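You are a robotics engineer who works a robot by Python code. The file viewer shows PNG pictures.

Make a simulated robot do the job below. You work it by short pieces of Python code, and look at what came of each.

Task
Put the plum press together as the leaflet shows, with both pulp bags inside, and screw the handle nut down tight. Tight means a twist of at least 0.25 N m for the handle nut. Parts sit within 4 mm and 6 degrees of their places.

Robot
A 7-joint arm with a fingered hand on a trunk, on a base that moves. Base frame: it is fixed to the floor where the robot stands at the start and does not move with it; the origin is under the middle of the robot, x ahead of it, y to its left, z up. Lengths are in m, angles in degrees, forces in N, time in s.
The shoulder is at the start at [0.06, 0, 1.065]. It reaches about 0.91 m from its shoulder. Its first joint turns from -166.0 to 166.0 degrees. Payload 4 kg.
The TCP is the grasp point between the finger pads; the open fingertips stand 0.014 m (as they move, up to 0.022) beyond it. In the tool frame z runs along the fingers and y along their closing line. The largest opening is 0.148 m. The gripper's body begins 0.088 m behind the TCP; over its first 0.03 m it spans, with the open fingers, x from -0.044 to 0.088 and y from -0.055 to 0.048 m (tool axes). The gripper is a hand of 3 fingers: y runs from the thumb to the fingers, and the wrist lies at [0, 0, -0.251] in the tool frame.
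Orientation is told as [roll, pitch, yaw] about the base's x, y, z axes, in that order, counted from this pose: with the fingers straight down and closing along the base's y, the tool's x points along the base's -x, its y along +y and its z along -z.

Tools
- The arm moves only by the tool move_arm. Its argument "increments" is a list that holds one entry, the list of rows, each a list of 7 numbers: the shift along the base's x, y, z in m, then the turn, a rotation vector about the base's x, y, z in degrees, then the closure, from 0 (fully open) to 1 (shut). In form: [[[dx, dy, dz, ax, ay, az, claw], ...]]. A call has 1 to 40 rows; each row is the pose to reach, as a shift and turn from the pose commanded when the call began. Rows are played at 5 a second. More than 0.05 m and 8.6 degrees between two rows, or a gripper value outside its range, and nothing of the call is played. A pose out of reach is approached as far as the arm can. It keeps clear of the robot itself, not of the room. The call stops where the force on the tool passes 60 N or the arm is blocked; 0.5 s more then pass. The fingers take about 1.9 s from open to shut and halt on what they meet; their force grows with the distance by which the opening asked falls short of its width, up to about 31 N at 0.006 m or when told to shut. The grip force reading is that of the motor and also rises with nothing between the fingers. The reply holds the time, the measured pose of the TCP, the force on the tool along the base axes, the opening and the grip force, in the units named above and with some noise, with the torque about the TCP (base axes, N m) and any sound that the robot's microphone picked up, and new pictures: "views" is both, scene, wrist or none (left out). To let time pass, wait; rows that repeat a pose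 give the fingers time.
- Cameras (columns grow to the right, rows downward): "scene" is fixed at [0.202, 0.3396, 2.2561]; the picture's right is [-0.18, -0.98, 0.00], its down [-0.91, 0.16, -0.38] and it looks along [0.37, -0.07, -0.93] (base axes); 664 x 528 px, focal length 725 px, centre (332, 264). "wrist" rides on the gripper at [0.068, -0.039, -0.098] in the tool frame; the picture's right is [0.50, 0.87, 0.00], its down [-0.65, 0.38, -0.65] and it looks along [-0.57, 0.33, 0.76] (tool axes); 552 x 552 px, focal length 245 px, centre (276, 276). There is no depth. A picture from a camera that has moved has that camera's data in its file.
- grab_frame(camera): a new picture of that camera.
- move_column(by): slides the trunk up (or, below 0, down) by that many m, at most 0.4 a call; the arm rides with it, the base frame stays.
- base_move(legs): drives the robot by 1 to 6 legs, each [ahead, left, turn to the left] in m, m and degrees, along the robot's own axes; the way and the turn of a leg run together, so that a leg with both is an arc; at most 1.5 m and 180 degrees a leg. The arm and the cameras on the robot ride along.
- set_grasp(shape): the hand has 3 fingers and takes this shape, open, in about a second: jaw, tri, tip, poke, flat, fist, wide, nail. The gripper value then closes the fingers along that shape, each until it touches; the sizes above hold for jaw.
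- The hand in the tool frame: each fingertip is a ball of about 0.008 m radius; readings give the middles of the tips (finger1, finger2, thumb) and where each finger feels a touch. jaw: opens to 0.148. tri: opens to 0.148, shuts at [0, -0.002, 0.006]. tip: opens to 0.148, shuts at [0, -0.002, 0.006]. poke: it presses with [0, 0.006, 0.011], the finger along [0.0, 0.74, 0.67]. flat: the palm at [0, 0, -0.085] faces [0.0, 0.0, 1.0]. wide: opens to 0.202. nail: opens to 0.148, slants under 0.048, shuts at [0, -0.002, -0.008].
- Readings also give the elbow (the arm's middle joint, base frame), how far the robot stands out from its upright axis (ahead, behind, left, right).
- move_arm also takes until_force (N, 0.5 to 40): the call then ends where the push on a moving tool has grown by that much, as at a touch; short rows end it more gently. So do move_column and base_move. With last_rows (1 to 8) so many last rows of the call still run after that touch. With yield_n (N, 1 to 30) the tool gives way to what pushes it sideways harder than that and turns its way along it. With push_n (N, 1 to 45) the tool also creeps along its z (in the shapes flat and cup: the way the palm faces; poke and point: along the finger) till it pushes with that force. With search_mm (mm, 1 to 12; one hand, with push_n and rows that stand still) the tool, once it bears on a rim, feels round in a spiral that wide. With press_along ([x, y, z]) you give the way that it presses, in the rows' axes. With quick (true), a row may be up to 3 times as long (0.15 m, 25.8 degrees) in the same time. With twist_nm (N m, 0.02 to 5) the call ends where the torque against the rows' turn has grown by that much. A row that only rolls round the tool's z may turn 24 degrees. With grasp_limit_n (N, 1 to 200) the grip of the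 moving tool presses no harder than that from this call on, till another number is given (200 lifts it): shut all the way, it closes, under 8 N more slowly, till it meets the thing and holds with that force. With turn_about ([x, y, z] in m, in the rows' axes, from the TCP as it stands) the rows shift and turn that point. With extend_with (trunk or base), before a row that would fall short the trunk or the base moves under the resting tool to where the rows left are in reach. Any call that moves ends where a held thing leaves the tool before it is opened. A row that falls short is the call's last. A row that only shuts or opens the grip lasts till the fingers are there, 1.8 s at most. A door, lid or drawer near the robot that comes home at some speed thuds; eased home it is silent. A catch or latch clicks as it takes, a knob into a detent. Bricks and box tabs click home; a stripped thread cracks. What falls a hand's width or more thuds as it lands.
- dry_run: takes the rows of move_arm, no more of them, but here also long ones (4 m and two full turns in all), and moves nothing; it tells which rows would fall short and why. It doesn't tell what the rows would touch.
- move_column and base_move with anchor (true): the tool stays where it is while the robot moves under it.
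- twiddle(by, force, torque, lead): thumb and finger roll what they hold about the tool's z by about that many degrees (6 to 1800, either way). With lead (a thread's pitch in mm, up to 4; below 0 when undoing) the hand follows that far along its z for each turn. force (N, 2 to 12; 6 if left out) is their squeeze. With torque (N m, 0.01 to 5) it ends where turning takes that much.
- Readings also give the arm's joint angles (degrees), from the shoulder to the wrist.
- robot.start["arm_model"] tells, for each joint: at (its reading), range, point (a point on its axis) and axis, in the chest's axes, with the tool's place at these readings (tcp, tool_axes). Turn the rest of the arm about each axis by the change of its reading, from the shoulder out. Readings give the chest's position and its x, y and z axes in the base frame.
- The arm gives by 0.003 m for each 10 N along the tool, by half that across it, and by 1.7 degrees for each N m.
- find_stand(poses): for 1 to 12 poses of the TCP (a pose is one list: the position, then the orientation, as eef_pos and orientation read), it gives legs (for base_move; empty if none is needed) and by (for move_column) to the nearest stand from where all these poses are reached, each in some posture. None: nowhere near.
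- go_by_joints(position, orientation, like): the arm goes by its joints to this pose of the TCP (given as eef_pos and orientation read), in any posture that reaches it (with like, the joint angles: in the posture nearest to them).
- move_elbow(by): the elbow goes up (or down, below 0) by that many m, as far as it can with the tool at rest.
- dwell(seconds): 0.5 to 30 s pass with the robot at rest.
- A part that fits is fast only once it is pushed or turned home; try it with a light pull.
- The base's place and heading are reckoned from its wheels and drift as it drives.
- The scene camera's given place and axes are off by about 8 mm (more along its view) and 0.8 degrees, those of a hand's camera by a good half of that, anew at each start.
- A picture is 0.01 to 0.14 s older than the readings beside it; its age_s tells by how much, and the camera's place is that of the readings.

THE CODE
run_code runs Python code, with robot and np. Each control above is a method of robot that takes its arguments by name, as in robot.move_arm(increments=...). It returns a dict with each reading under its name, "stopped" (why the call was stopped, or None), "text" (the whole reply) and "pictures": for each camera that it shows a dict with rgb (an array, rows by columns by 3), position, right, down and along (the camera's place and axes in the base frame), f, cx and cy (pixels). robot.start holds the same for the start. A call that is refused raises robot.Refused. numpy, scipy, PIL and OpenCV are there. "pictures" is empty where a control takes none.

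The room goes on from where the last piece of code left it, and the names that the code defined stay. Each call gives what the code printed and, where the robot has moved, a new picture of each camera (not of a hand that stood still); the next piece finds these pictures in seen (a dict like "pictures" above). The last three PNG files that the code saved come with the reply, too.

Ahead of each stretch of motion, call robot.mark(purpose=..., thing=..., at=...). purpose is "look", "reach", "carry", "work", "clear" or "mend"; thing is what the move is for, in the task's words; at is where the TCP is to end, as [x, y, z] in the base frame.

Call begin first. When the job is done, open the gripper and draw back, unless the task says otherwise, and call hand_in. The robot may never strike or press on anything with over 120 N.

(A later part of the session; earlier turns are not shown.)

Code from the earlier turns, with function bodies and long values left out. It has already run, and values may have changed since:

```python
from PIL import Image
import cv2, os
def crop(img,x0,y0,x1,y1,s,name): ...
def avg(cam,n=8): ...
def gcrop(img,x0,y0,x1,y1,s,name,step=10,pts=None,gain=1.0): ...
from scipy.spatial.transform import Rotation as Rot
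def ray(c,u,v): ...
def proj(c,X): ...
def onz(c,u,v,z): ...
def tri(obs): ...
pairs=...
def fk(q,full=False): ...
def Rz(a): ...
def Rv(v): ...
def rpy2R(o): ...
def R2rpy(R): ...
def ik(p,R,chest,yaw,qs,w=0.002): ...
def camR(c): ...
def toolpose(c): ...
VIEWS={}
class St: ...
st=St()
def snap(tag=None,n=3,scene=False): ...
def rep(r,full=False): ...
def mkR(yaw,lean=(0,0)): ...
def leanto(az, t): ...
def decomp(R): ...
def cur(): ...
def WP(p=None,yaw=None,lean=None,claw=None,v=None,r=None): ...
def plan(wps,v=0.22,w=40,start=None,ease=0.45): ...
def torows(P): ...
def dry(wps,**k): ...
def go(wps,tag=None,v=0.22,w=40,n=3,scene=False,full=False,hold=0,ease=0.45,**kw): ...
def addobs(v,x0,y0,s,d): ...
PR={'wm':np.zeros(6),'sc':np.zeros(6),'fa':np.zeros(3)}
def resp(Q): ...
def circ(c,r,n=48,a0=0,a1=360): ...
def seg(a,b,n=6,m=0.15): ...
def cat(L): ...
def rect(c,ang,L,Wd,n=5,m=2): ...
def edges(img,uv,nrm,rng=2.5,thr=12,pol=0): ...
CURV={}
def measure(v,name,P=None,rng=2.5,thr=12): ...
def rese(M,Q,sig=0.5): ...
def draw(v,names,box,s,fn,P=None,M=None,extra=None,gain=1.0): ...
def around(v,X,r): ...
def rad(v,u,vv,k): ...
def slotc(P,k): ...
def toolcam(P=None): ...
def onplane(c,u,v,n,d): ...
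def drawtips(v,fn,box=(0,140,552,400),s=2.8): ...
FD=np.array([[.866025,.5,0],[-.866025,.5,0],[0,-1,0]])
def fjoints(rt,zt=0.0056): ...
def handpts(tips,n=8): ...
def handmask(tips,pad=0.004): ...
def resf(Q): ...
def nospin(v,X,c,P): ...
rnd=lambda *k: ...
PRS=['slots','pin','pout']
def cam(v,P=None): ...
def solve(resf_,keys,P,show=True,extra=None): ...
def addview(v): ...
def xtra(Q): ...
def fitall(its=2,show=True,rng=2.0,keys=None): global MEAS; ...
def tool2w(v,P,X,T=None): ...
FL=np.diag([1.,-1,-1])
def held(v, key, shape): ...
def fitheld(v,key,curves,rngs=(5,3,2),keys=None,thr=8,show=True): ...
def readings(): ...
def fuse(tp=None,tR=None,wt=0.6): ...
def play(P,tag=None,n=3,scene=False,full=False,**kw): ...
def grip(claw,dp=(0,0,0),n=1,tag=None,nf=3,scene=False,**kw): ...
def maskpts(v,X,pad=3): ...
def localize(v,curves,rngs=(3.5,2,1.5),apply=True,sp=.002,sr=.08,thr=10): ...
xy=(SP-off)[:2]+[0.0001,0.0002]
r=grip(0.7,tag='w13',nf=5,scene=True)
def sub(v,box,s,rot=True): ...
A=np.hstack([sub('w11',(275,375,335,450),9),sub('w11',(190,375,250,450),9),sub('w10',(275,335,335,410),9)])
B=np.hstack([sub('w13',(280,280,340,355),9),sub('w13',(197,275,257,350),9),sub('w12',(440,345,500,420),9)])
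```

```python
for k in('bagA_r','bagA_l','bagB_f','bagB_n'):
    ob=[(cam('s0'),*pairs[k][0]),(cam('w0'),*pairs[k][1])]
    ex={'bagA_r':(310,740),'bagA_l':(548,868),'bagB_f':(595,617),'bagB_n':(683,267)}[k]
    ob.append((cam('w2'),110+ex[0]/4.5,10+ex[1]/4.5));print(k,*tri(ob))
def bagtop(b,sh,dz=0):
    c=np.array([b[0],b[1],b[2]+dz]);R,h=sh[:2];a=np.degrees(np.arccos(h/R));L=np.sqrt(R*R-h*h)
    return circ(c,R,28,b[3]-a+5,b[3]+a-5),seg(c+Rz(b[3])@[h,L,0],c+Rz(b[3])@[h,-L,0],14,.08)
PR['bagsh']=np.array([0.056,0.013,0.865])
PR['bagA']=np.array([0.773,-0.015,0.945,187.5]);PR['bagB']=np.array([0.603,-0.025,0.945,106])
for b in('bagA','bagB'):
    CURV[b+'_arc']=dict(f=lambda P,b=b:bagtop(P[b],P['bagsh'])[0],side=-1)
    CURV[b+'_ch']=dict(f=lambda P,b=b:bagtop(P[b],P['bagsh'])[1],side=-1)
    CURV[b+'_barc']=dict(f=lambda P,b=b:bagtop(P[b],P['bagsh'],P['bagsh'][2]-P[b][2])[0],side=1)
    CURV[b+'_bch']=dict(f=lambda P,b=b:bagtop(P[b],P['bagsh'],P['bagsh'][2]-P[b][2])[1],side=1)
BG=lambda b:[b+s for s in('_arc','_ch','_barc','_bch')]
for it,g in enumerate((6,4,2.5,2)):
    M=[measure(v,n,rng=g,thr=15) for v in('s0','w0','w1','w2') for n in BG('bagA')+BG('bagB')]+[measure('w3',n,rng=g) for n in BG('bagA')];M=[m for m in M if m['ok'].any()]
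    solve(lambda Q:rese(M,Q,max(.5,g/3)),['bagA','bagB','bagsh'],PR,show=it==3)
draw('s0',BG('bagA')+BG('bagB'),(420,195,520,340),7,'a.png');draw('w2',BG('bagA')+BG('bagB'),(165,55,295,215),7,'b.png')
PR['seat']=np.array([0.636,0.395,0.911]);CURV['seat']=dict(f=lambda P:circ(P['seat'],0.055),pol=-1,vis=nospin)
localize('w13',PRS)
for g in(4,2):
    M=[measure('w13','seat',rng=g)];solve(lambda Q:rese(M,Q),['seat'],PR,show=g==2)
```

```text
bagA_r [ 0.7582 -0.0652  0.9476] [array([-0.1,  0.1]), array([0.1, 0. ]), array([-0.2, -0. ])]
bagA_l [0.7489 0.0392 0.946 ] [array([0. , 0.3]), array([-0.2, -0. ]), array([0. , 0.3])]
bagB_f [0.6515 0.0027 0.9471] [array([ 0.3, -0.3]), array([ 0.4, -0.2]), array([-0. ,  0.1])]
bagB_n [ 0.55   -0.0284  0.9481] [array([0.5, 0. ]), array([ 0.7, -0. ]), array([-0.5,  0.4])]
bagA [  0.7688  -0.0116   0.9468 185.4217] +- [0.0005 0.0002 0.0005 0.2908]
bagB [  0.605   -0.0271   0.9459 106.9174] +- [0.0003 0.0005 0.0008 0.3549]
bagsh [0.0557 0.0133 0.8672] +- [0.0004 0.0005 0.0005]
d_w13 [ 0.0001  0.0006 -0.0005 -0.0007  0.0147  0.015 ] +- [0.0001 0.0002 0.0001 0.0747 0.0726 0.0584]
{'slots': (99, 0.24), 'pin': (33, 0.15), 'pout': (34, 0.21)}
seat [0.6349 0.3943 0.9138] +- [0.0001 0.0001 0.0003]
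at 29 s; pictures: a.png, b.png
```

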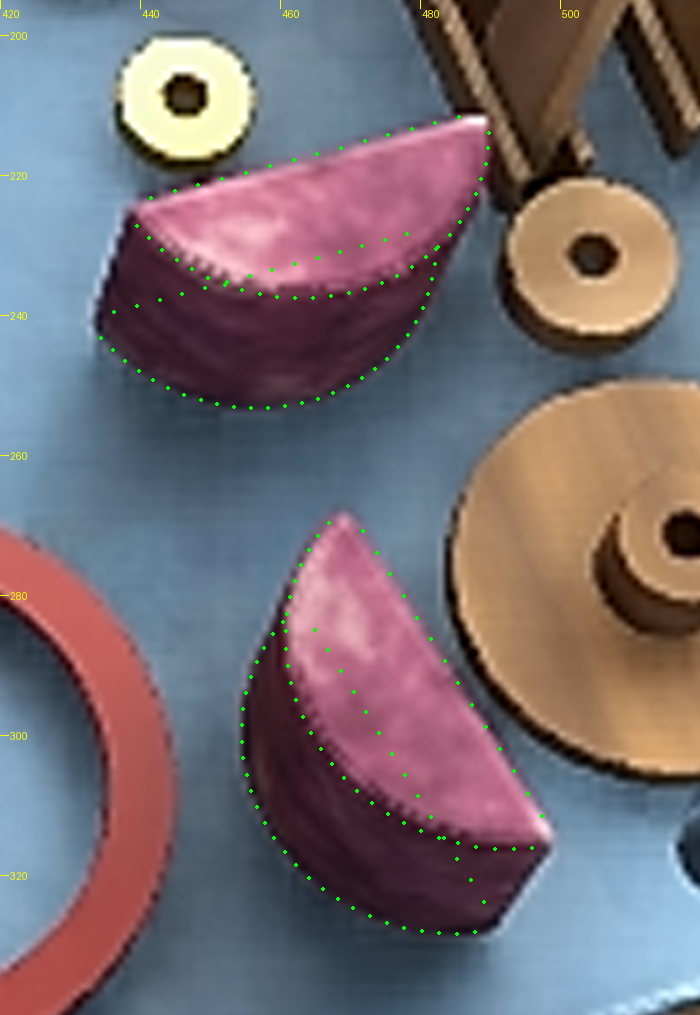

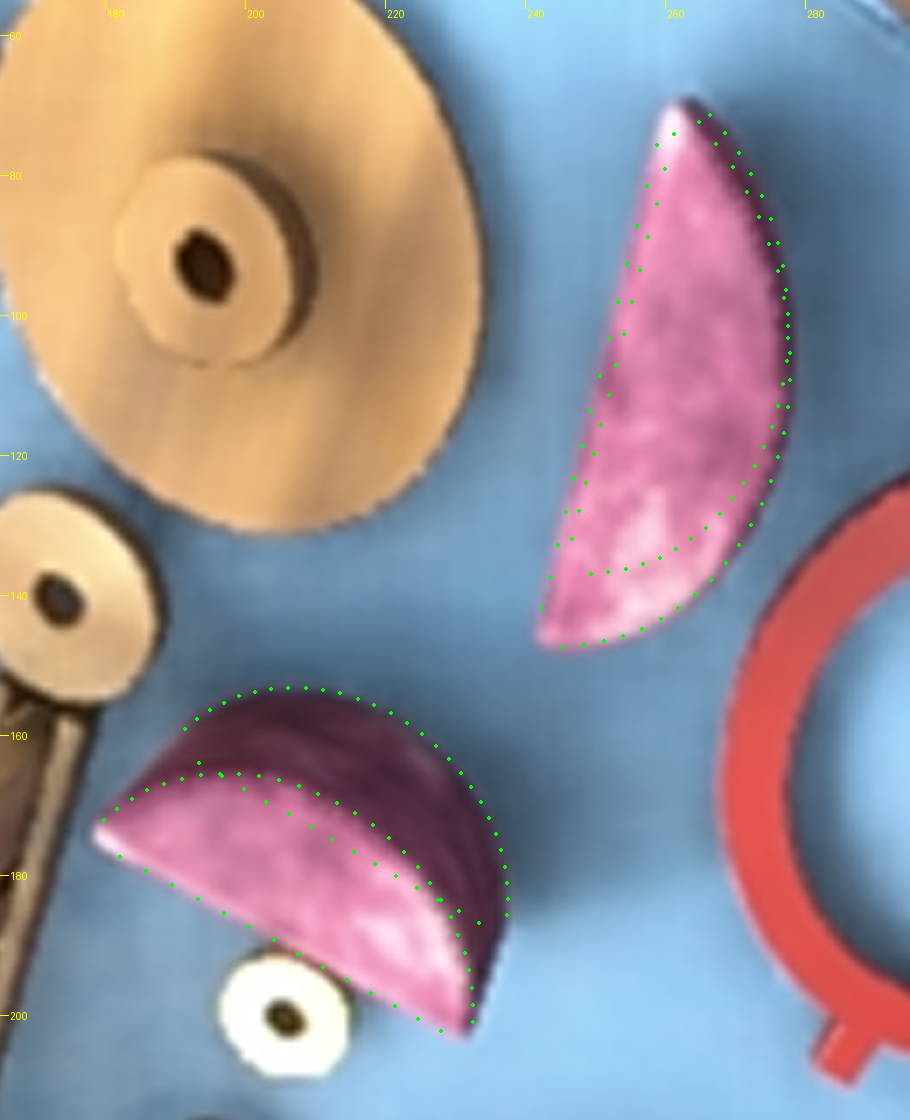

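```python
CL=np.array([0,.3,.55,.7,.72,.93,1]);RT=np.array([.082,.061,.0385,.0295,.028,.008,.008])
def rt_of(c): return float(np.interp(c,[0,1],[.082,.0065])) if c<.98 else .008
def claw_of(r): return float((0.082-r)/0.0755)
def tipsat(r): return FD*r+[0,0,.0058]
_a=np.linspace(0,2*np.pi,24,endpoint=False);_c=np.stack([np.cos(_a),np.sin(_a),0*_a],1)
BODY=np.concatenate([_c*r+[0,0,z] for r,z in((.0,-.086),(.015,-.086),(.03,-.086),(.044,-.087),(.048,-.092),(.048,-.11),(.048,-.136),(.042,-.16),(.042,-.19),(.045,-.22),(.05,-.25))]+[[[.068,-.039,-.108]]])
BR=np.r_[np.zeros(len(BODY)-1),.024]
def handmodel(r):
    X,rr=handpts(tipsat(r),7);rr=rr.copy();rr[[20,41,62]]=.008
    return np.r_[X,BODY],np.r_[rr,BR],['f1']*21+['f2']*21+['th']*21+['palm']*(len(BODY)-1)+['cam']
def ext(d2,z,z0,z1):
    dz=np.maximum(z0-z,z-z1);return np.minimum(np.maximum(d2,dz),0)+np.hypot(np.maximum(d2,0),np.maximum(dz,0))
def s_cyl(c,r,z0,z1,ri=None):
    def f(X):
        q=np.hypot(X[:,0]-c[0],X[:,1]-c[1]);return ext(q-r if ri is None else np.maximum(q-r,ri-q),X[:,2],z0,z1)
    return f
def s_box(c,ang,L,Wd,z0,z1):
    def f(X):
        Y=np.abs((X-[c[0],c[1],0])@Rz(ang))[:,:2]-[L/2,Wd/2]
        return ext(np.minimum(Y.max(1),0)+np.linalg.norm(np.maximum(Y,0),axis=1),X[:,2],z0,z1)
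    return f
def s_bag(c,ang,z0):
    def f(X):
        Y=(X-[c[0],c[1],0])@Rz(ang);return ext(np.maximum(np.hypot(Y[:,0],Y[:,1])-.056,.013-Y[:,0]),X[:,2],z0,z0+.082)
    return f
def s_leaf(X):
    Y=X@Rz(7.2);u,w,z=Y.T;d=((0.828-u)*0.27+(z-0.86)*0.133)/0.301
    return np.maximum.reduce([d,0.19-w,w-0.63,z-1.14])
PC=np.array([0.6361,0.3951]);TZ=0.865
OB=dict(tray=lambda X:X[:,2]-TZ,leaf=s_leaf,spindle=s_cyl(PC,.006,.9,1.104),slotring=s_cyl(PC,.0865,.86,.926,.059),rim=s_cyl(PC,.111,.86,.928,.104),
 bagA=s_bag(PR['bagA'],PR['bagA'][3],TZ),bagB=s_bag(PR['bagB'],PR['bagB'][3],TZ),ring=s_cyl(PR['ring'],.085,TZ,.884,.065),hoop=s_cyl([.877,.157],.083,TZ,.882,.079),
 plate=s_cyl(PR['p_plate'],.06,TZ,.877),platehub=s_cyl(PR['p_plate'],.02,TZ,.906),blockA=s_cyl(PR['p_blockA'],.025,TZ,.882),blockB=s_cyl(PR['p_blockB'],.025,TZ,.882),washer=s_cyl(PR['p_washer'],.02,TZ,.876),nut=s_cyl(PR['p_nut'],.0165,TZ,.89))
STV={}
for i in range(5):
    STV['L%d'%i]=PR['p_stL%d'%i].copy();STV['R%d'%i]=PR['p_stL%d'%i]+[0.007,-0.054,0]
for k,p in STV.items():OB['st'+k]=s_box(p,7.5,.036,.011,TZ,.999)
def check(P,heldX=None,skip=(),r=None,lim=0.015,sub=4):
    best={}
    Q=np.stack([np.interp(np.arange(0,len(P)-1+1e-9,1/sub),np.arange(len(P)),P[:,j]) for j in range(7)],1)
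    for i,x in enumerate(Q):
        X,rr,nm=handmodel(r or rt_of(x[6]))
        if heldX is not None:X=np.r_[X,heldX];rr=np.r_[rr,np.zeros(len(heldX))];nm=nm+['held']*len(heldX)
        Y=X@mkR(x[3],x[4:6]).T+x[:3];nm=np.array(nm)
        for k,f in OB.items():
            if k in skip:continue
            d=f(Y)-rr
            for grp,sel in(('hand',nm!='held'),('held',nm=='held')):
                if not sel.any():continue
                j=np.where(sel)[0][d[sel].argmin()]
                if d[j]<best.get((k,grp),(9,))[0]:best[(k,grp)]=(d[j],nm[j],i/sub)
    print('clear:',{k[0]+'/'+v[1]:(round(v[0]*1000,1),v[2]) for k,v in best.items() if v[0]<lim},'rows',len(P))
CH=np.array([0.2025,0.0057,1.135])
def ikpath(P,q=None):
    q=np.array(st.last['joint angles']) if q is None else q;out=[]
    for x in P[::2].tolist()+[P[-1].tolist()]:
        q,e,a=ik(x[:3],mkR(x[3],x[4:6]),CH,6.94,q);out.append(np.r_[q,e*1000,a])
    out=np.array(out);print('q min',out.min(0).round(0),'\nq max',out.max(0).round(1));return q
def dirv(a): return np.array([np.cos(np.radians(a)),np.sin(np.radians(a)),0])
SING={'th':90,'f1':-150,'f2':-30}
def bagpose(c,az,ztop,th=22,dep=0.010):
    e=dirv(az);t=np.radians(th);D=0.055
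    cen=np.array([c[0],c[1],0])+e*(0.007+D/3)+[0,0,ztop-dep-D/3*np.tan(t)]
    return cen+0.0058*(e*np.sin(t)+[0,0,np.cos(t)]),leanto(az,th),D/1.5/np.cos(t)
b=PR['bagB'];gp,ln,rg=bagpose(b,b[3],0.947);yw=b[3]-150;print(gp,ln,rg,yw)
p=st.p
wps=[WP([p[0],p[1],1.135],-20,(0,0),r=0.015),WP([0.62,0.25,1.12],-28,ln*.4,r=0.08),WP(gp+[0,0.01,0.075],yw,ln,claw_of(rg+0.018))]
P=plan(wps);check(P);q=ikpath(P)
P2=plan([WP(gp)],start=P[-1],v=.08);check(P2)
fp,fl,_=bagpose(PC,10.2,0.995)
P3=plan([WP(gp+[0,0,.09],r=.04),WP(fp+dirv(10.2)*.04+dirv(-80)*.13+[0,0,.045],-125,fl*.9,r=.06),WP(fp+dirv(10.2)*.035+[0,0,.04],-139.8,fl,r=.02),WP(fp+[0,0,.035])],start=P2[-1]);
def bagpts(c,az,z0):
    L=[]
    for z in np.linspace(z0,z0+.082,5):
        a,s=bagtop([c[0],c[1],z,az],[.056,.013]);L+=[a[0],s[0]]
    return np.concatenate(L)
HX=(bagpts(b,b[3],TZ)-gp)@mkR(yw,ln);check(P3,HX,skip=['bagB'],r=rg);ikpath(P3,q)
check(plan([WP(fp)],start=P3[-1]),HX,skip=['bagB'],r=rg)
```

```text
[ 0.597  -0.0008  0.935 ] [-21.048   -6.4019] 0.03954627389817806 -43.082563832432484
clear: {'spindle/palm': (np.float64(10.4), 0.0)} rows 15
q min [-40.   8. -22.  73. -28.  43. -26.   0.   0.] 
q max [-29.1  36.1  -2.6 131.7   1.9  77.6 -11.1   0.    0. ]
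clear: {'bagB/f2': (np.float64(4.0), 6.0)} rows 7
clear: {'tray/held': (np.float64(9.8), 0.0), 'spindle/held': (np.float64(7.5), 17.0)} rows 18
q min [-38.   8. -23.  30. -31.  30. -11.   0.   0.] 
q max [-28.   65.6 -16.3 135.1  24.2 105.4  85.6   0.    0. ]
clear: {'spindle/palm': (np.float64(11.5), 0.0), 'spindle/held': (np.float64(7.5), 0.0), 'slotring/held': (np.float64(3.0), 0.5)} rows 2
at 29 s; pictures: none, as the robot has not moved
```

```python
def rt_of(c): return float(0.082-0.074*c)
def claw_of(r): return float(np.clip((0.082-r)/0.074,0,1))
def check(P,heldX=None,skip=(),r=None,lim=0.015,sub=4):
    best={}
    Q=np.stack([np.interp(np.arange(0,len(P)-1+1e-9,1/sub),np.arange(len(P)),P[:,j]) for j in range(7)],1)
    for i,x in enumerate(Q):
        X,rr,nm=handmodel(r or rt_of(x[6]))
        if heldX is not None:X=np.r_[X,heldX];rr=np.r_[rr,np.zeros(len(heldX))];nm=nm+['held']*len(heldX)
        Y=X@mkR(x[3],x[4:6]).T+x[:3];nm=np.array(nm)
        for k,f in OB.items():
            if k in skip:continue
            d=f(Y)-rr
            for grp,sel in(('hand',nm!='held'),('held',nm=='held')):
                if not sel.any():continue
                j=np.where(sel)[0][d[sel].argmin()]
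                if d[j]<best.get((k,grp),(9,))[0]:best[(k,grp)]=(float(d[j]),str(nm[j]),i/sub)
    print('clear:',{k[0]+'/'+v[1]:(round(v[0]*1000,1),v[2]) for k,v in best.items() if v[0]<lim},'rows',len(P))
    return best
robot.mark(purpose='reach',thing='pulp bag',at=gp.tolist())
p=st.p
wps=[WP([p[0],p[1],1.135],-20,(0,0),r=0.015),WP([0.62,0.25,1.12],-28,ln*.4,r=0.08),WP(gp+[0,0.0,0.06],yw,ln,claw_of(rg+0.018))]
P=dry(wps);check(P);play(P,'w14',n=4,scene=True)
localize('w14',BG('bagB')+['pdisk','plate_o','plate_i'],apply=False)
draw('w14',BG('bagB')+BG('bagA')+['pdisk','plate_o','plate_i'],(0,0,552,470),2.6,'a.png')
```

```text
15 every row is in reach
fingertips at the last pose, as now bent (base frame): [[0.59, 0.023, 0.978], [0.627, -0.01, 0.995], [0.577, -0.024, 0.995]]
clear: {'spindle/palm': (10.8, 0.0)} rows 15
{'clock': 32.8, 'stopped': None, 'wrist_force': [0.0, 0.0, -0.1], 'torque': [0.0, 0.0, -0.01], 'opening': 0.098, 'grip_force': 0.1, 'joint angles': [-29.9, 9.9, -24.9, 133.3, -28.8, 39.5, -11.6]}
  | joints allow a turn about the tool's z of: [270.0, -160.0]
at [  0.5968  -0.0011   0.9949 -43.1661 -21.077   -6.3954   0.3305] err mm [-0.2 -0.3 -0.1] deg [-0.08 -0.03  0.01]
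d_w14 [-0.001  -0.001  -0.     -0.0425 -0.0724  0.0057] +- [0.0002 0.0001 0.0002 0.0591 0.0719 0.0687]
{'bagB_arc': (8, 0.35), 'bagB_ch': (14, 0.1), 'bagB_barc': (19, 0.22), 'pdisk': (29, 0.3), 'plate_o': (22, 0.26), 'plate_i': (12, 0.22)}
at 33 s; pictures: scene, wrist, a.png
```

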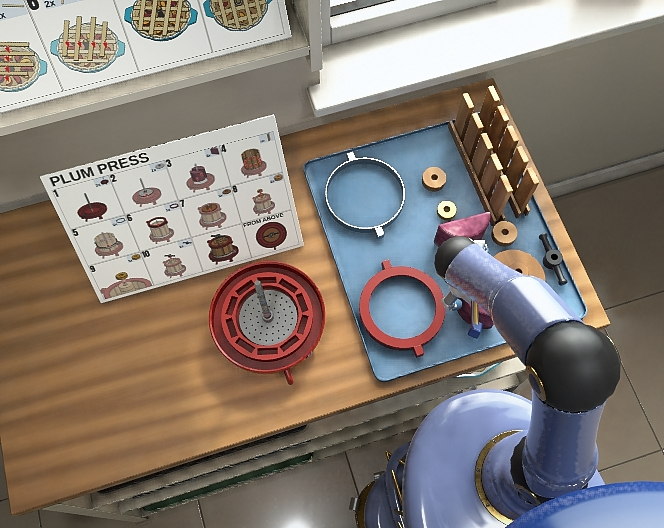

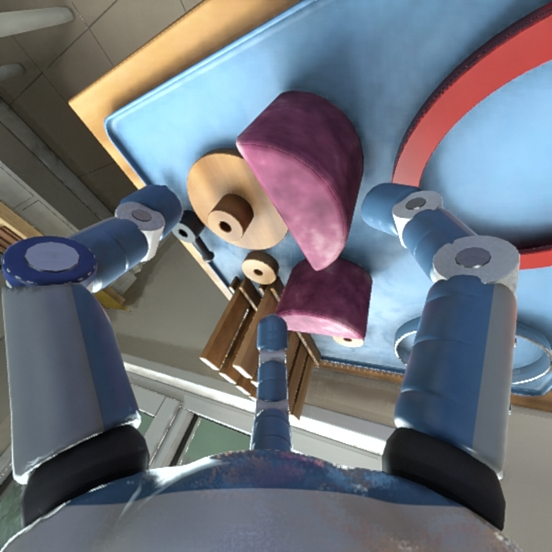

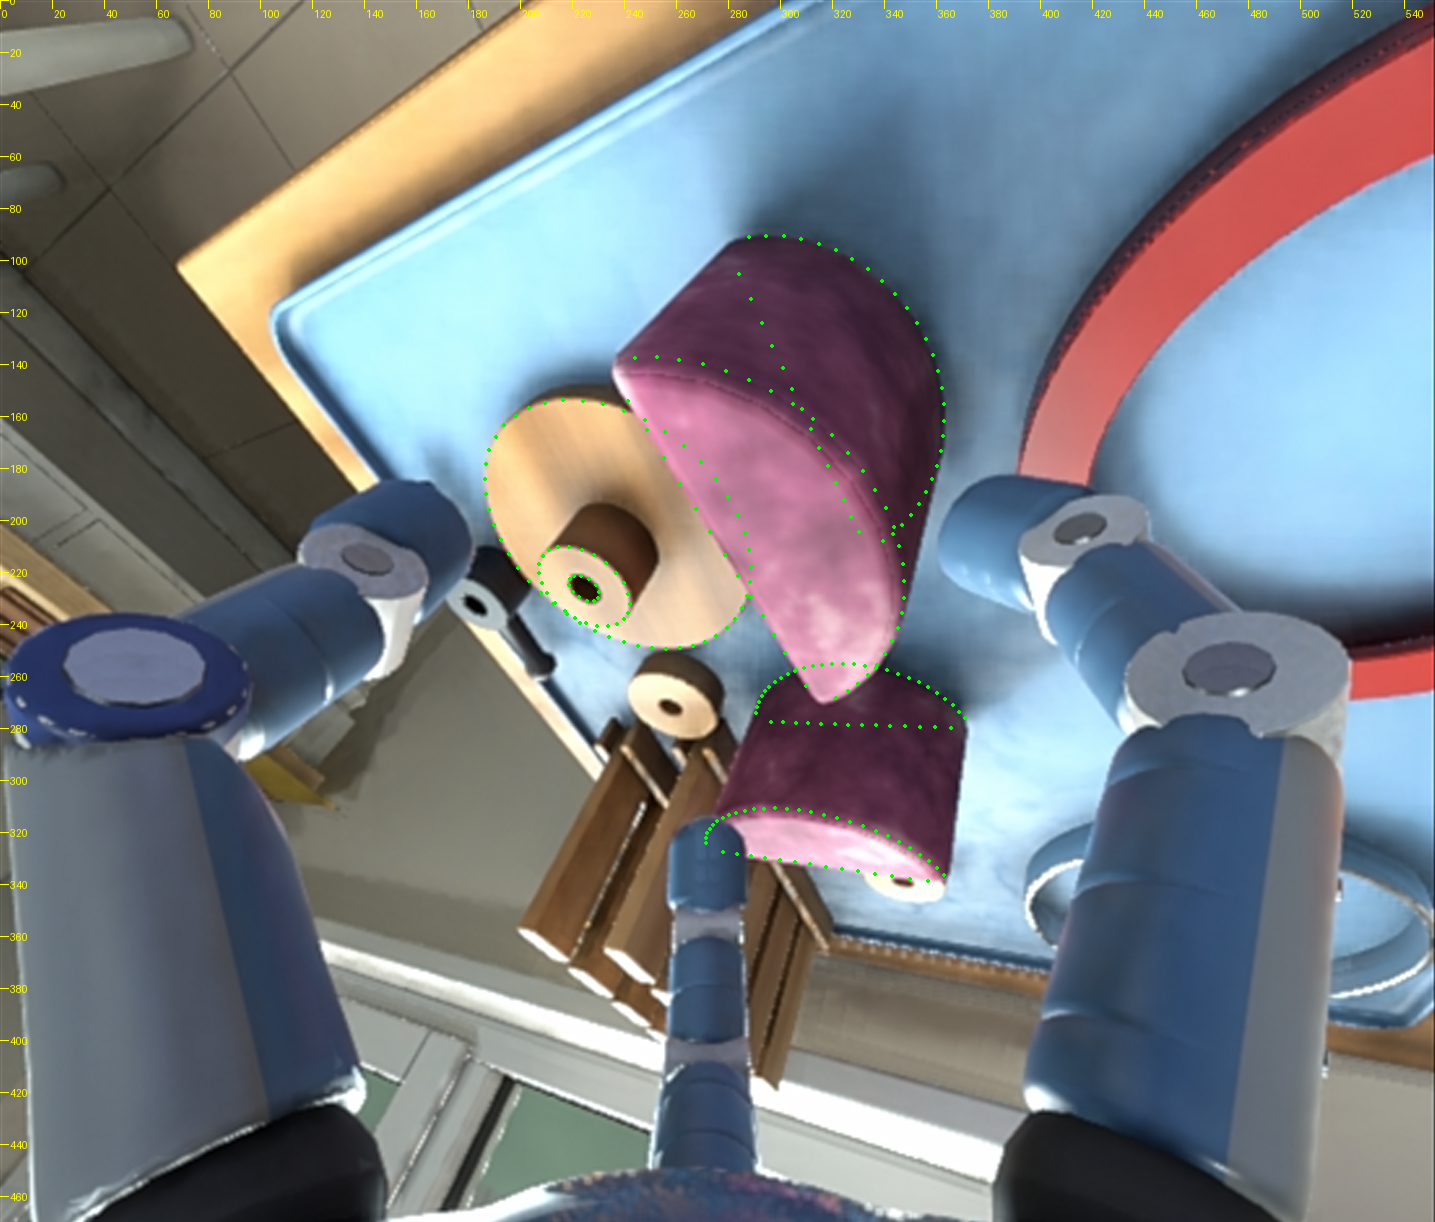

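```python
st.p=st.w['tp']+PR['d_w14'][:3]
gp,ln,rg=bagpose(b,b[3],0.947,dep=0.013)
go([WP(gp,yw,ln)],v=0.08)
r=grip(1.0,n=2,tag='w15',grasp_limit_n=14)
draw('w15',BG('bagB'),(60,40,500,420),3,'a.png')
```

```text
{'clock': 34.5, 'stopped': None, 'wrist_force': [0.0, 0.8, 0.3], 'torque': [0.0, 0.0, 0.01], 'opening': 0.0983, 'grip_force': 0.1, 'joint angles': [-29.4, 21.0, -24.8, 135.2, -30.4, 27.4, -6.3]}
  | joints allow a turn about the tool's z of: [270.0, -190.0]
at [  0.5975  -0.0006   0.932  -43.1803 -21.0778  -6.4574   0.3305] err mm [0.5 0.2 0. ] deg [-0.1  -0.03 -0.06]
{'clock': 36.6, 'stopped': None, 'wrist_force': [0.2, -0.2, 1.6], 'torque': [0.06, 0.0, -0.03], 'opening': 0.0725, 'grip_force': 0.1, 'joint angles': [-29.3, 20.9, -24.8, 135.2, -30.3, 27.4, -6.5]}
  | mean force: [0.09, -0.49, 0.48]
  | touch: [[0.0325, 0.0164, 0.0082], [-0.039, 0.0287, -0.0115], -]
  | joints allow a turn about the tool's z of: [270.0, -190.0]
tips [[0.037, 0.0215, 0.0074], [-0.034, 0.0178, 0.0077], [0.0002, -0.0495, 0.0065]]
at [  0.5977  -0.0006   0.9321 -43.2506 -21.0326  -6.4817   1.    ]
at 37 s; pictures: scene, wrist, a.png
```

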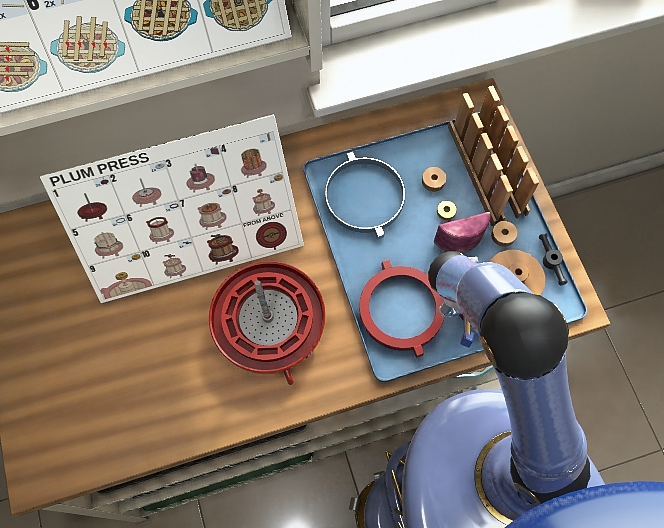

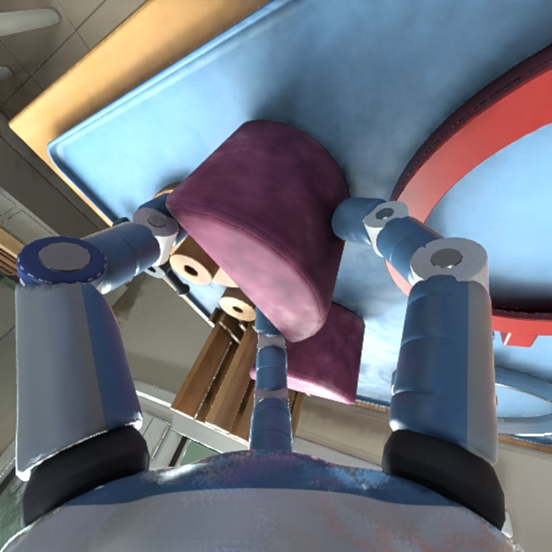

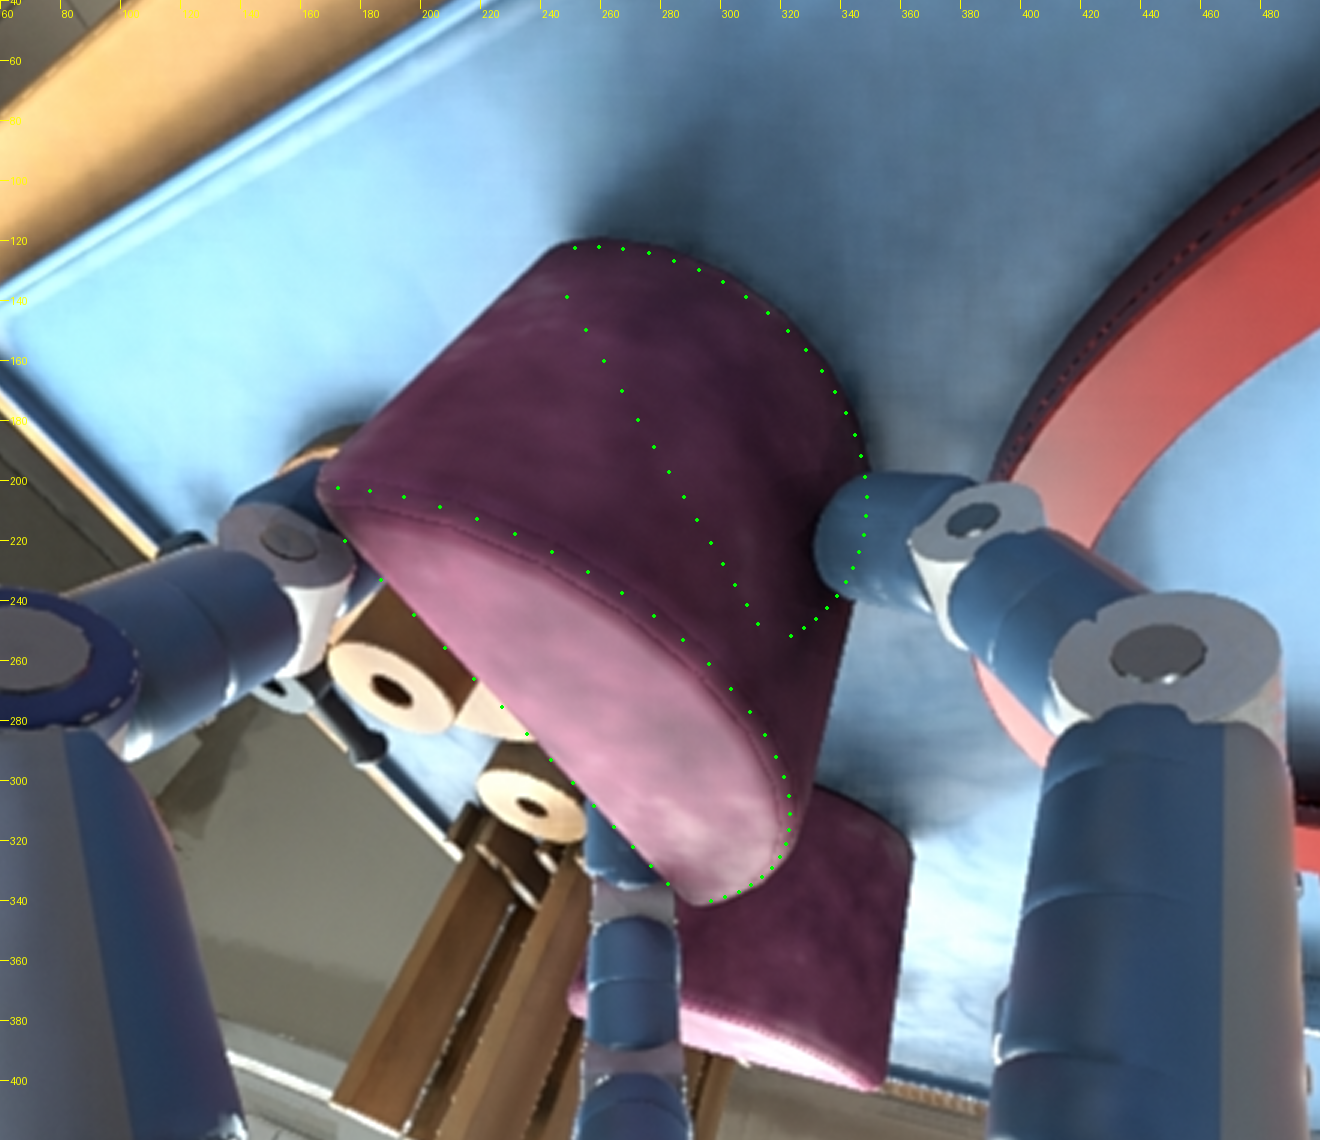

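```python
r=grip(1.0,n=4,tag='w16',grasp_limit_n=14)
draw('w16',BG('bagB'),(60,40,500,420),3,'a.png')
```

```text
{'clock': 37.9, 'stopped': None, 'wrist_force': [1.1, 0.6, 1.2], 'torque': [0.17, 0.02, -0.07], 'opening': 0.0578, 'grip_force': 14.2, 'joint angles': [-29.0, 20.8, -24.6, 135.2, -30.0, 27.4, -6.7]}
  | mean force: [0.82, 0.56, 0.83]
  | touch: [[0.033, 0.0168, 0.0068], [-0.021, 0.0123, 0.0016], [0.0065, -0.0406, -0.0145]]
  | joints allow a turn about the tool's z of: [270.0, -190.0]
tips [[0.037, 0.0201, 0.0054], [-0.0252, 0.0095, 0.0045], [-0.0001, -0.0337, 0.004]]
at [  0.5979  -0.0005   0.9322 -43.3162 -20.9037  -6.4497   1.    ]
at 38 s; pictures: scene, wrist, a.png
```

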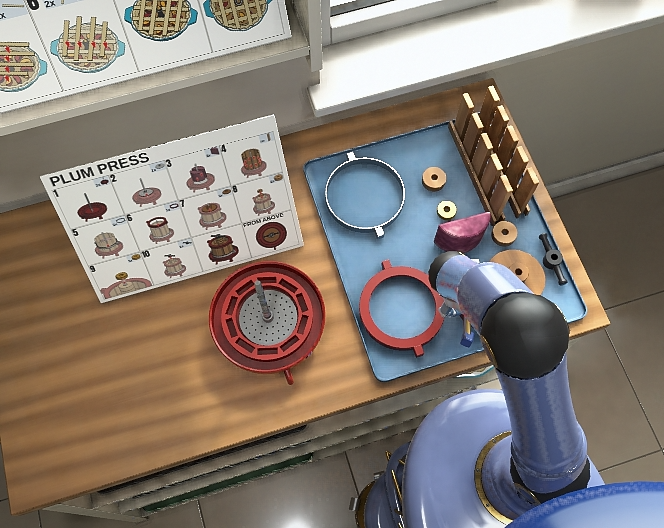

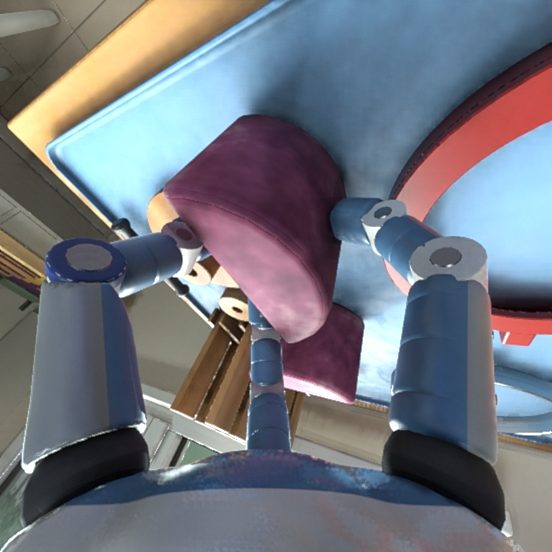

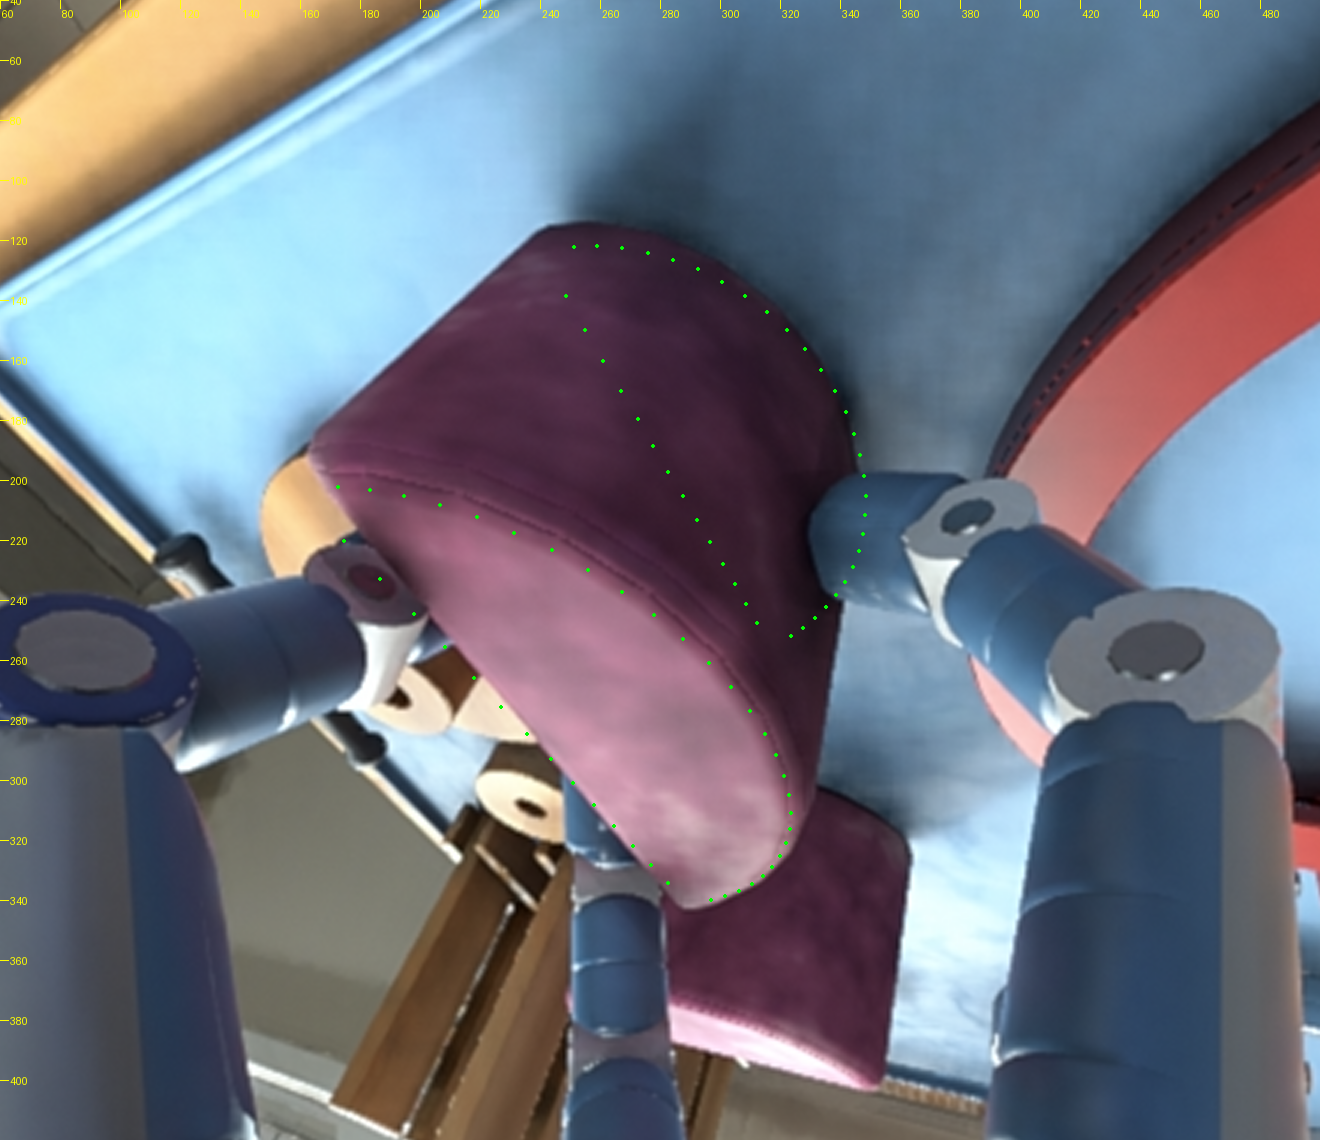

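```python
robot.mark(purpose='carry',thing='pulp bag',at=bagpose(PC,10.2,0.995,dep=0.013)[0].tolist())
go([WP(st.p+[0,0,0.075],yw,ln)],'w17',v=0.1,n=4,scene=True)
print(st.last['fingertips'])
def bagshape(P,which):
    a,s=bagtop([0,0,0,0],P['bagsh']);h=0.080
    if which=='arc':return a
    if which=='ch':return s
    if which=='barc':return a[0]-[0,0,h],a[1]
    if which=='bch':return s[0]-[0,0,h],s[1]
    L=np.sqrt(P['bagsh'][0]**2-P['bagsh'][1]**2)-0.001;y=L if which=='e1' else -L
    return seg([P['bagsh'][1]+.0005,y,0],[P['bagsh'][1]+.0005,y,-h],10,.1)
def setheld(key,Rw,pw,tp,tR):
    PR[key]=np.r_[tR.T@(pw-tp),np.degrees(Rot.from_matrix(tR.T@Rw@FL.T).as_rotvec())]
def heldpose(key,tp=None,tR=None):
    tp=st.p if tp is None else tp;tR=st.R if tR is None else tR
    return tp+tR@PR[key][:3],tR@Rv(PR[key][3:])@FL
def yawtilt(R): return np.degrees(np.arctan2(R[1,0],R[0,0])),np.degrees(R[:2,2])
def bagcurves(v):
    for w_,sd in(('arc',-1),('ch',-1),('barc',1),('bch',1),('e1',0),('e2',0)):
        CURV['hb_'+w_]=dict(f=held(v,'hb',lambda P,w_=w_:bagshape(P,w_)),side=sd)
    return ['hb_arc','hb_ch','hb_barc','hb_e1','hb_e2']
setheld('hb',Rz(b[3]),b[:3],gp,mkR(yw,ln));cs=bagcurves('w17')
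draw('w17',cs,(100,60,420,400),4,'a.png')
```

```text
{'clock': 39.8, 'stopped': None, 'wrist_force': [0.1, -0.3, -2.8], 'torque': [-0.03, -0.03, 0.01], 'opening': 0.0549, 'grip_force': 13.5, 'joint angles': [-29.6, 8.5, -23.8, 132.0, -29.0, 42.3, -11.9]}
  | touch: [[0.0346, 0.0154, 0.0079], [-0.0187, 0.0118, 0.002], [0.0065, -0.038, -0.0168]]
  | joints allow a turn about the tool's z of: [270.0, -160.0]
at [  0.5983  -0.0006   1.0072 -43.1025 -21.353   -6.4646   1.    ] err mm [ 0.4 -0.1  0.1] deg [-0.02 -0.31 -0.06]
[[0.0377, 0.0186, 0.0053], [-0.023, 0.008, 0.004], [0.0003, -0.0311, 0.0032]]
at 40 s; pictures: scene, wrist, a.png
```

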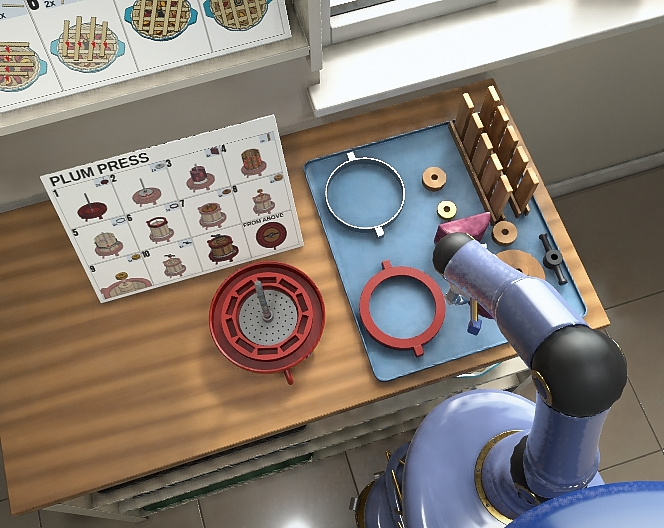

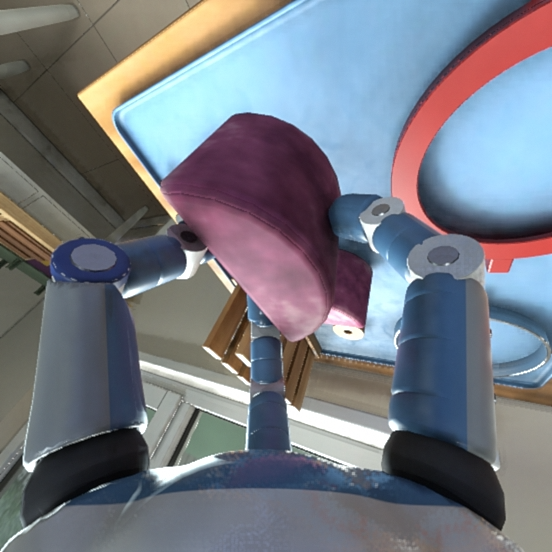

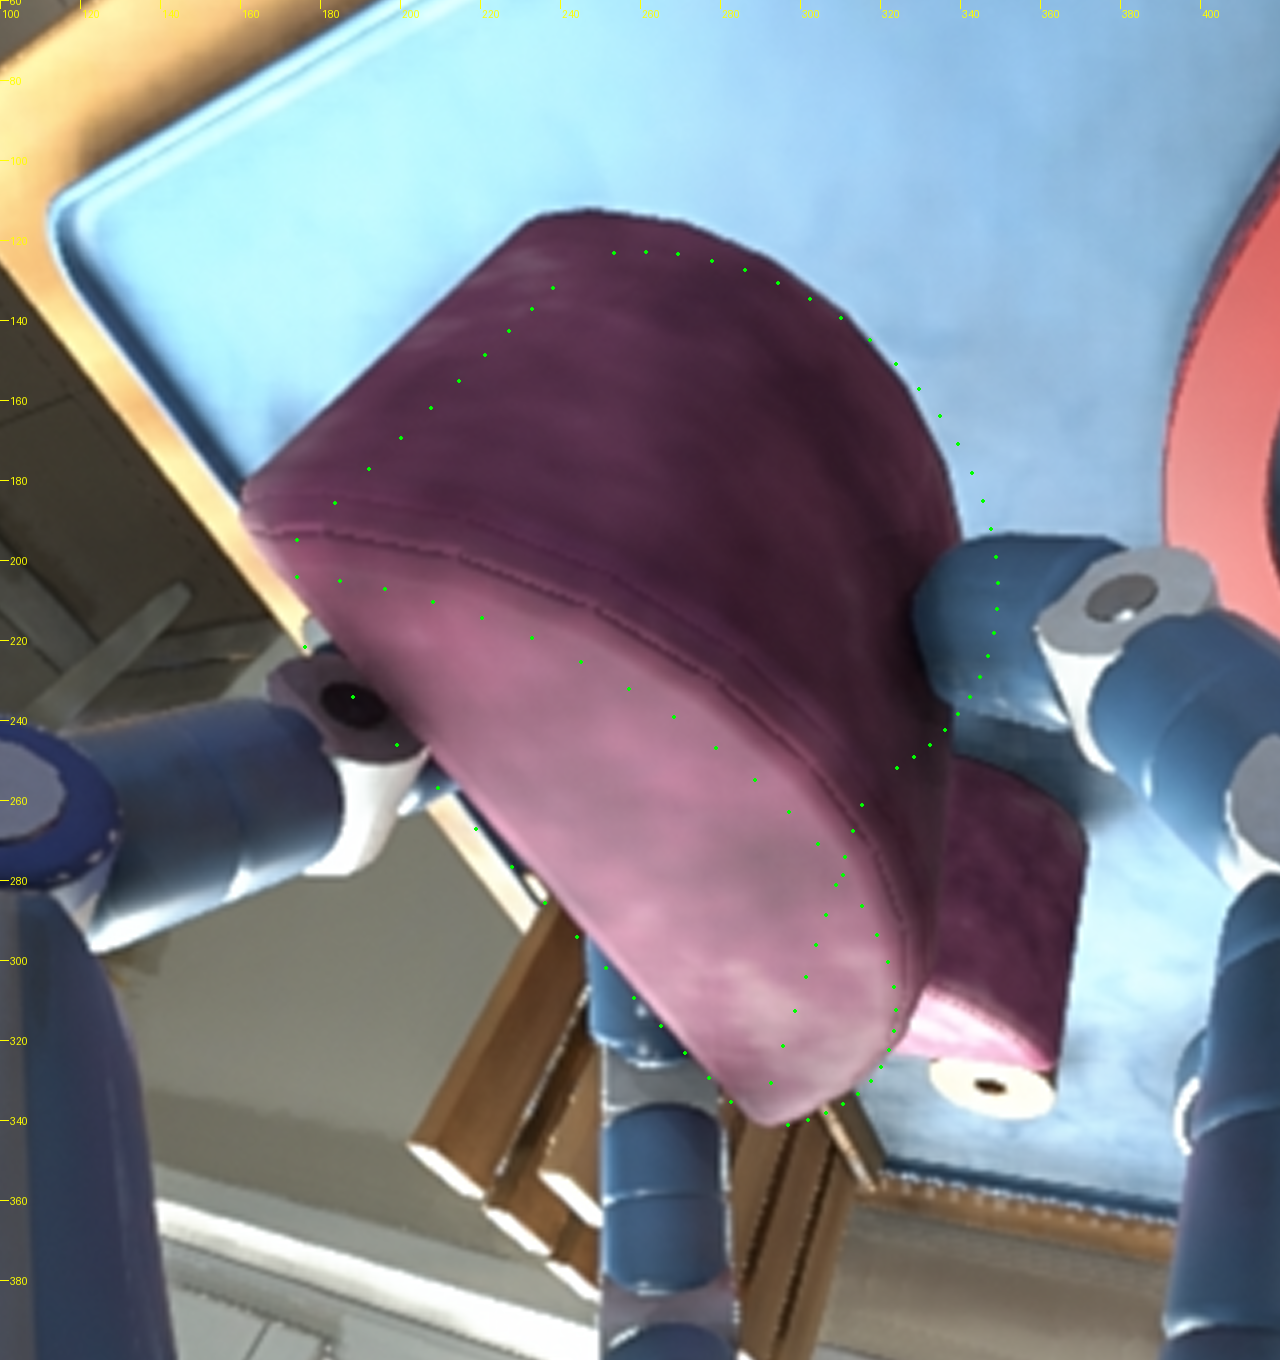

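```python
from scipy.spatial import ConvexHull
def bagverts(P):
    R,h,H,bv=P['bagm'];L=[]
    for ins,dz in((bv,0),(bv*.3,bv*.3),(0,bv)):
        r=R-ins;hh=h+ins;a=np.arccos(hh/r);t=np.linspace(-a,a,17)
        for z in(-dz,-H+dz):L.append(np.stack([r*np.cos(t),r*np.sin(t),z+0*t],1))
    return np.concatenate(L)
SILN=[0]
def silmeasure(v,vf,rng=3,step=5,thr=12,P=None,excl=None):
    P=P or PR;c=cam(v,P);V=vf(P);u=proj(c,V);h=ConvexHull(u).vertices;h2=np.roll(h,-1)
    Ls=np.linalg.norm(u[h2]-u[h],axis=1);cs=np.r_[0,np.cumsum(Ls)];s=np.arange(step/2,cs[-1],step);k=np.searchsorted(cs,s)-1;f_=((s-cs[k])/Ls[k])[:,None]
    i,j=h[k],h2[k];zi=((V[i]-c['position'])@c['along'])[:,None];zj=((V[j]-c['position'])@c['along'])[:,None];f_=f_*zi/(f_*zi+(1-f_)*zj)
    name='sil_%s_%d'%(v,id(vf));CURV[name]=dict(f=lambda Q:((lambda W:W[i]*(1-f_)+W[j]*f_)(vf(Q)),None))
    uv=proj(c,CURV[name]['f'](P)[0]);t=(u[j]-u[i])/Ls[k][:,None];n=np.stack([t[:,1],-t[:,0]],1)
    e,ok=edges(VIEWS[v]['rgb'],uv,n,rng,thr)
    m=VIEWS[v].get('mask') if excl is None else excl
    if m is not None: ok&=~m[np.clip(uv[:,1].round().astype(int),0,m.shape[0]-1),np.clip(uv[:,0].round().astype(int),0,m.shape[1]-1)]
    return dict(v=v,name=name,e=e[ok],n=n[ok],ok=ok)
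PR['bagm']=np.array([0.056,0.013,0.082,0.003])
vA=lambda P:bagverts(P)@Rz(P['bagA'][3]).T+P['bagA'][:3];vB=lambda P:bagverts(P)@Rz(P['bagB'][3]).T+P['bagB'][:3]
for it,g in enumerate((3,2,2)):
    M=[silmeasure(v,f,g,3) for v in('s0','w0','w2') for f in(vA,vB)]+[silmeasure('w14',vB,g),silmeasure('w3',vA,g)]
    solve(lambda Q:rese(M,Q,.5),['bagA','bagB','bagm'],PR,show=it==2)
def heldv(v,key,verts): return lambda P:tool2w(v,P,verts(P)@(Rv(P[key][3:6])@FL).T+P[key][:3])
def fitsil(v,key,verts,rngs=(14,9,5,3,2),fn=None,box=(100,60,420,400),thr=12,excl=None):
    vf=heldv(v,key,verts)
    for i,g in enumerate(rngs):
        M=[silmeasure(v,vf,g,4,thr,excl=VIEWS[v]['hm'] if excl is None else excl)];solve(lambda Q:rese(M,Q,max(.5,g/3)),[key],PR,show=i==len(rngs)-1)
    print('n',M[0]['ok'].sum(),'med',np.median(np.abs(rese(M,PR,1))))
    if fn:draw(v,[M[0]['name']],box,4,fn)
fitsil('w17','hb',bagverts,fn='a.png')
pw,Rw=heldpose('hb');print(pw,yawtilt(Rw))
```

```text
bagA [  0.7679  -0.0118   0.9481 185.5042] +- [0.0002 0.0001 0.0008 0.1671]
bagB [  0.605   -0.0261   0.9473 106.9443] +- [0.0002 0.0002 0.0008 0.131 ]
bagm [0.0552 0.0123 0.0818 0.0018] +- [0.0001 0.0002 0.0019 0.0011]
hb [-0.0194 -0.0193 -0.0117 -2.2707 15.5485 32.3498] +- [0.0001 0.0001 0.0002 0.1768 0.1391 0.2704]
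n 97 med 0.37148166232234303
[ 0.5974 -0.0218  1.0281] (np.float64(104.12978468385512), array([-0.589 ,  6.9836]))
at 40 s; pictures: a.png
```

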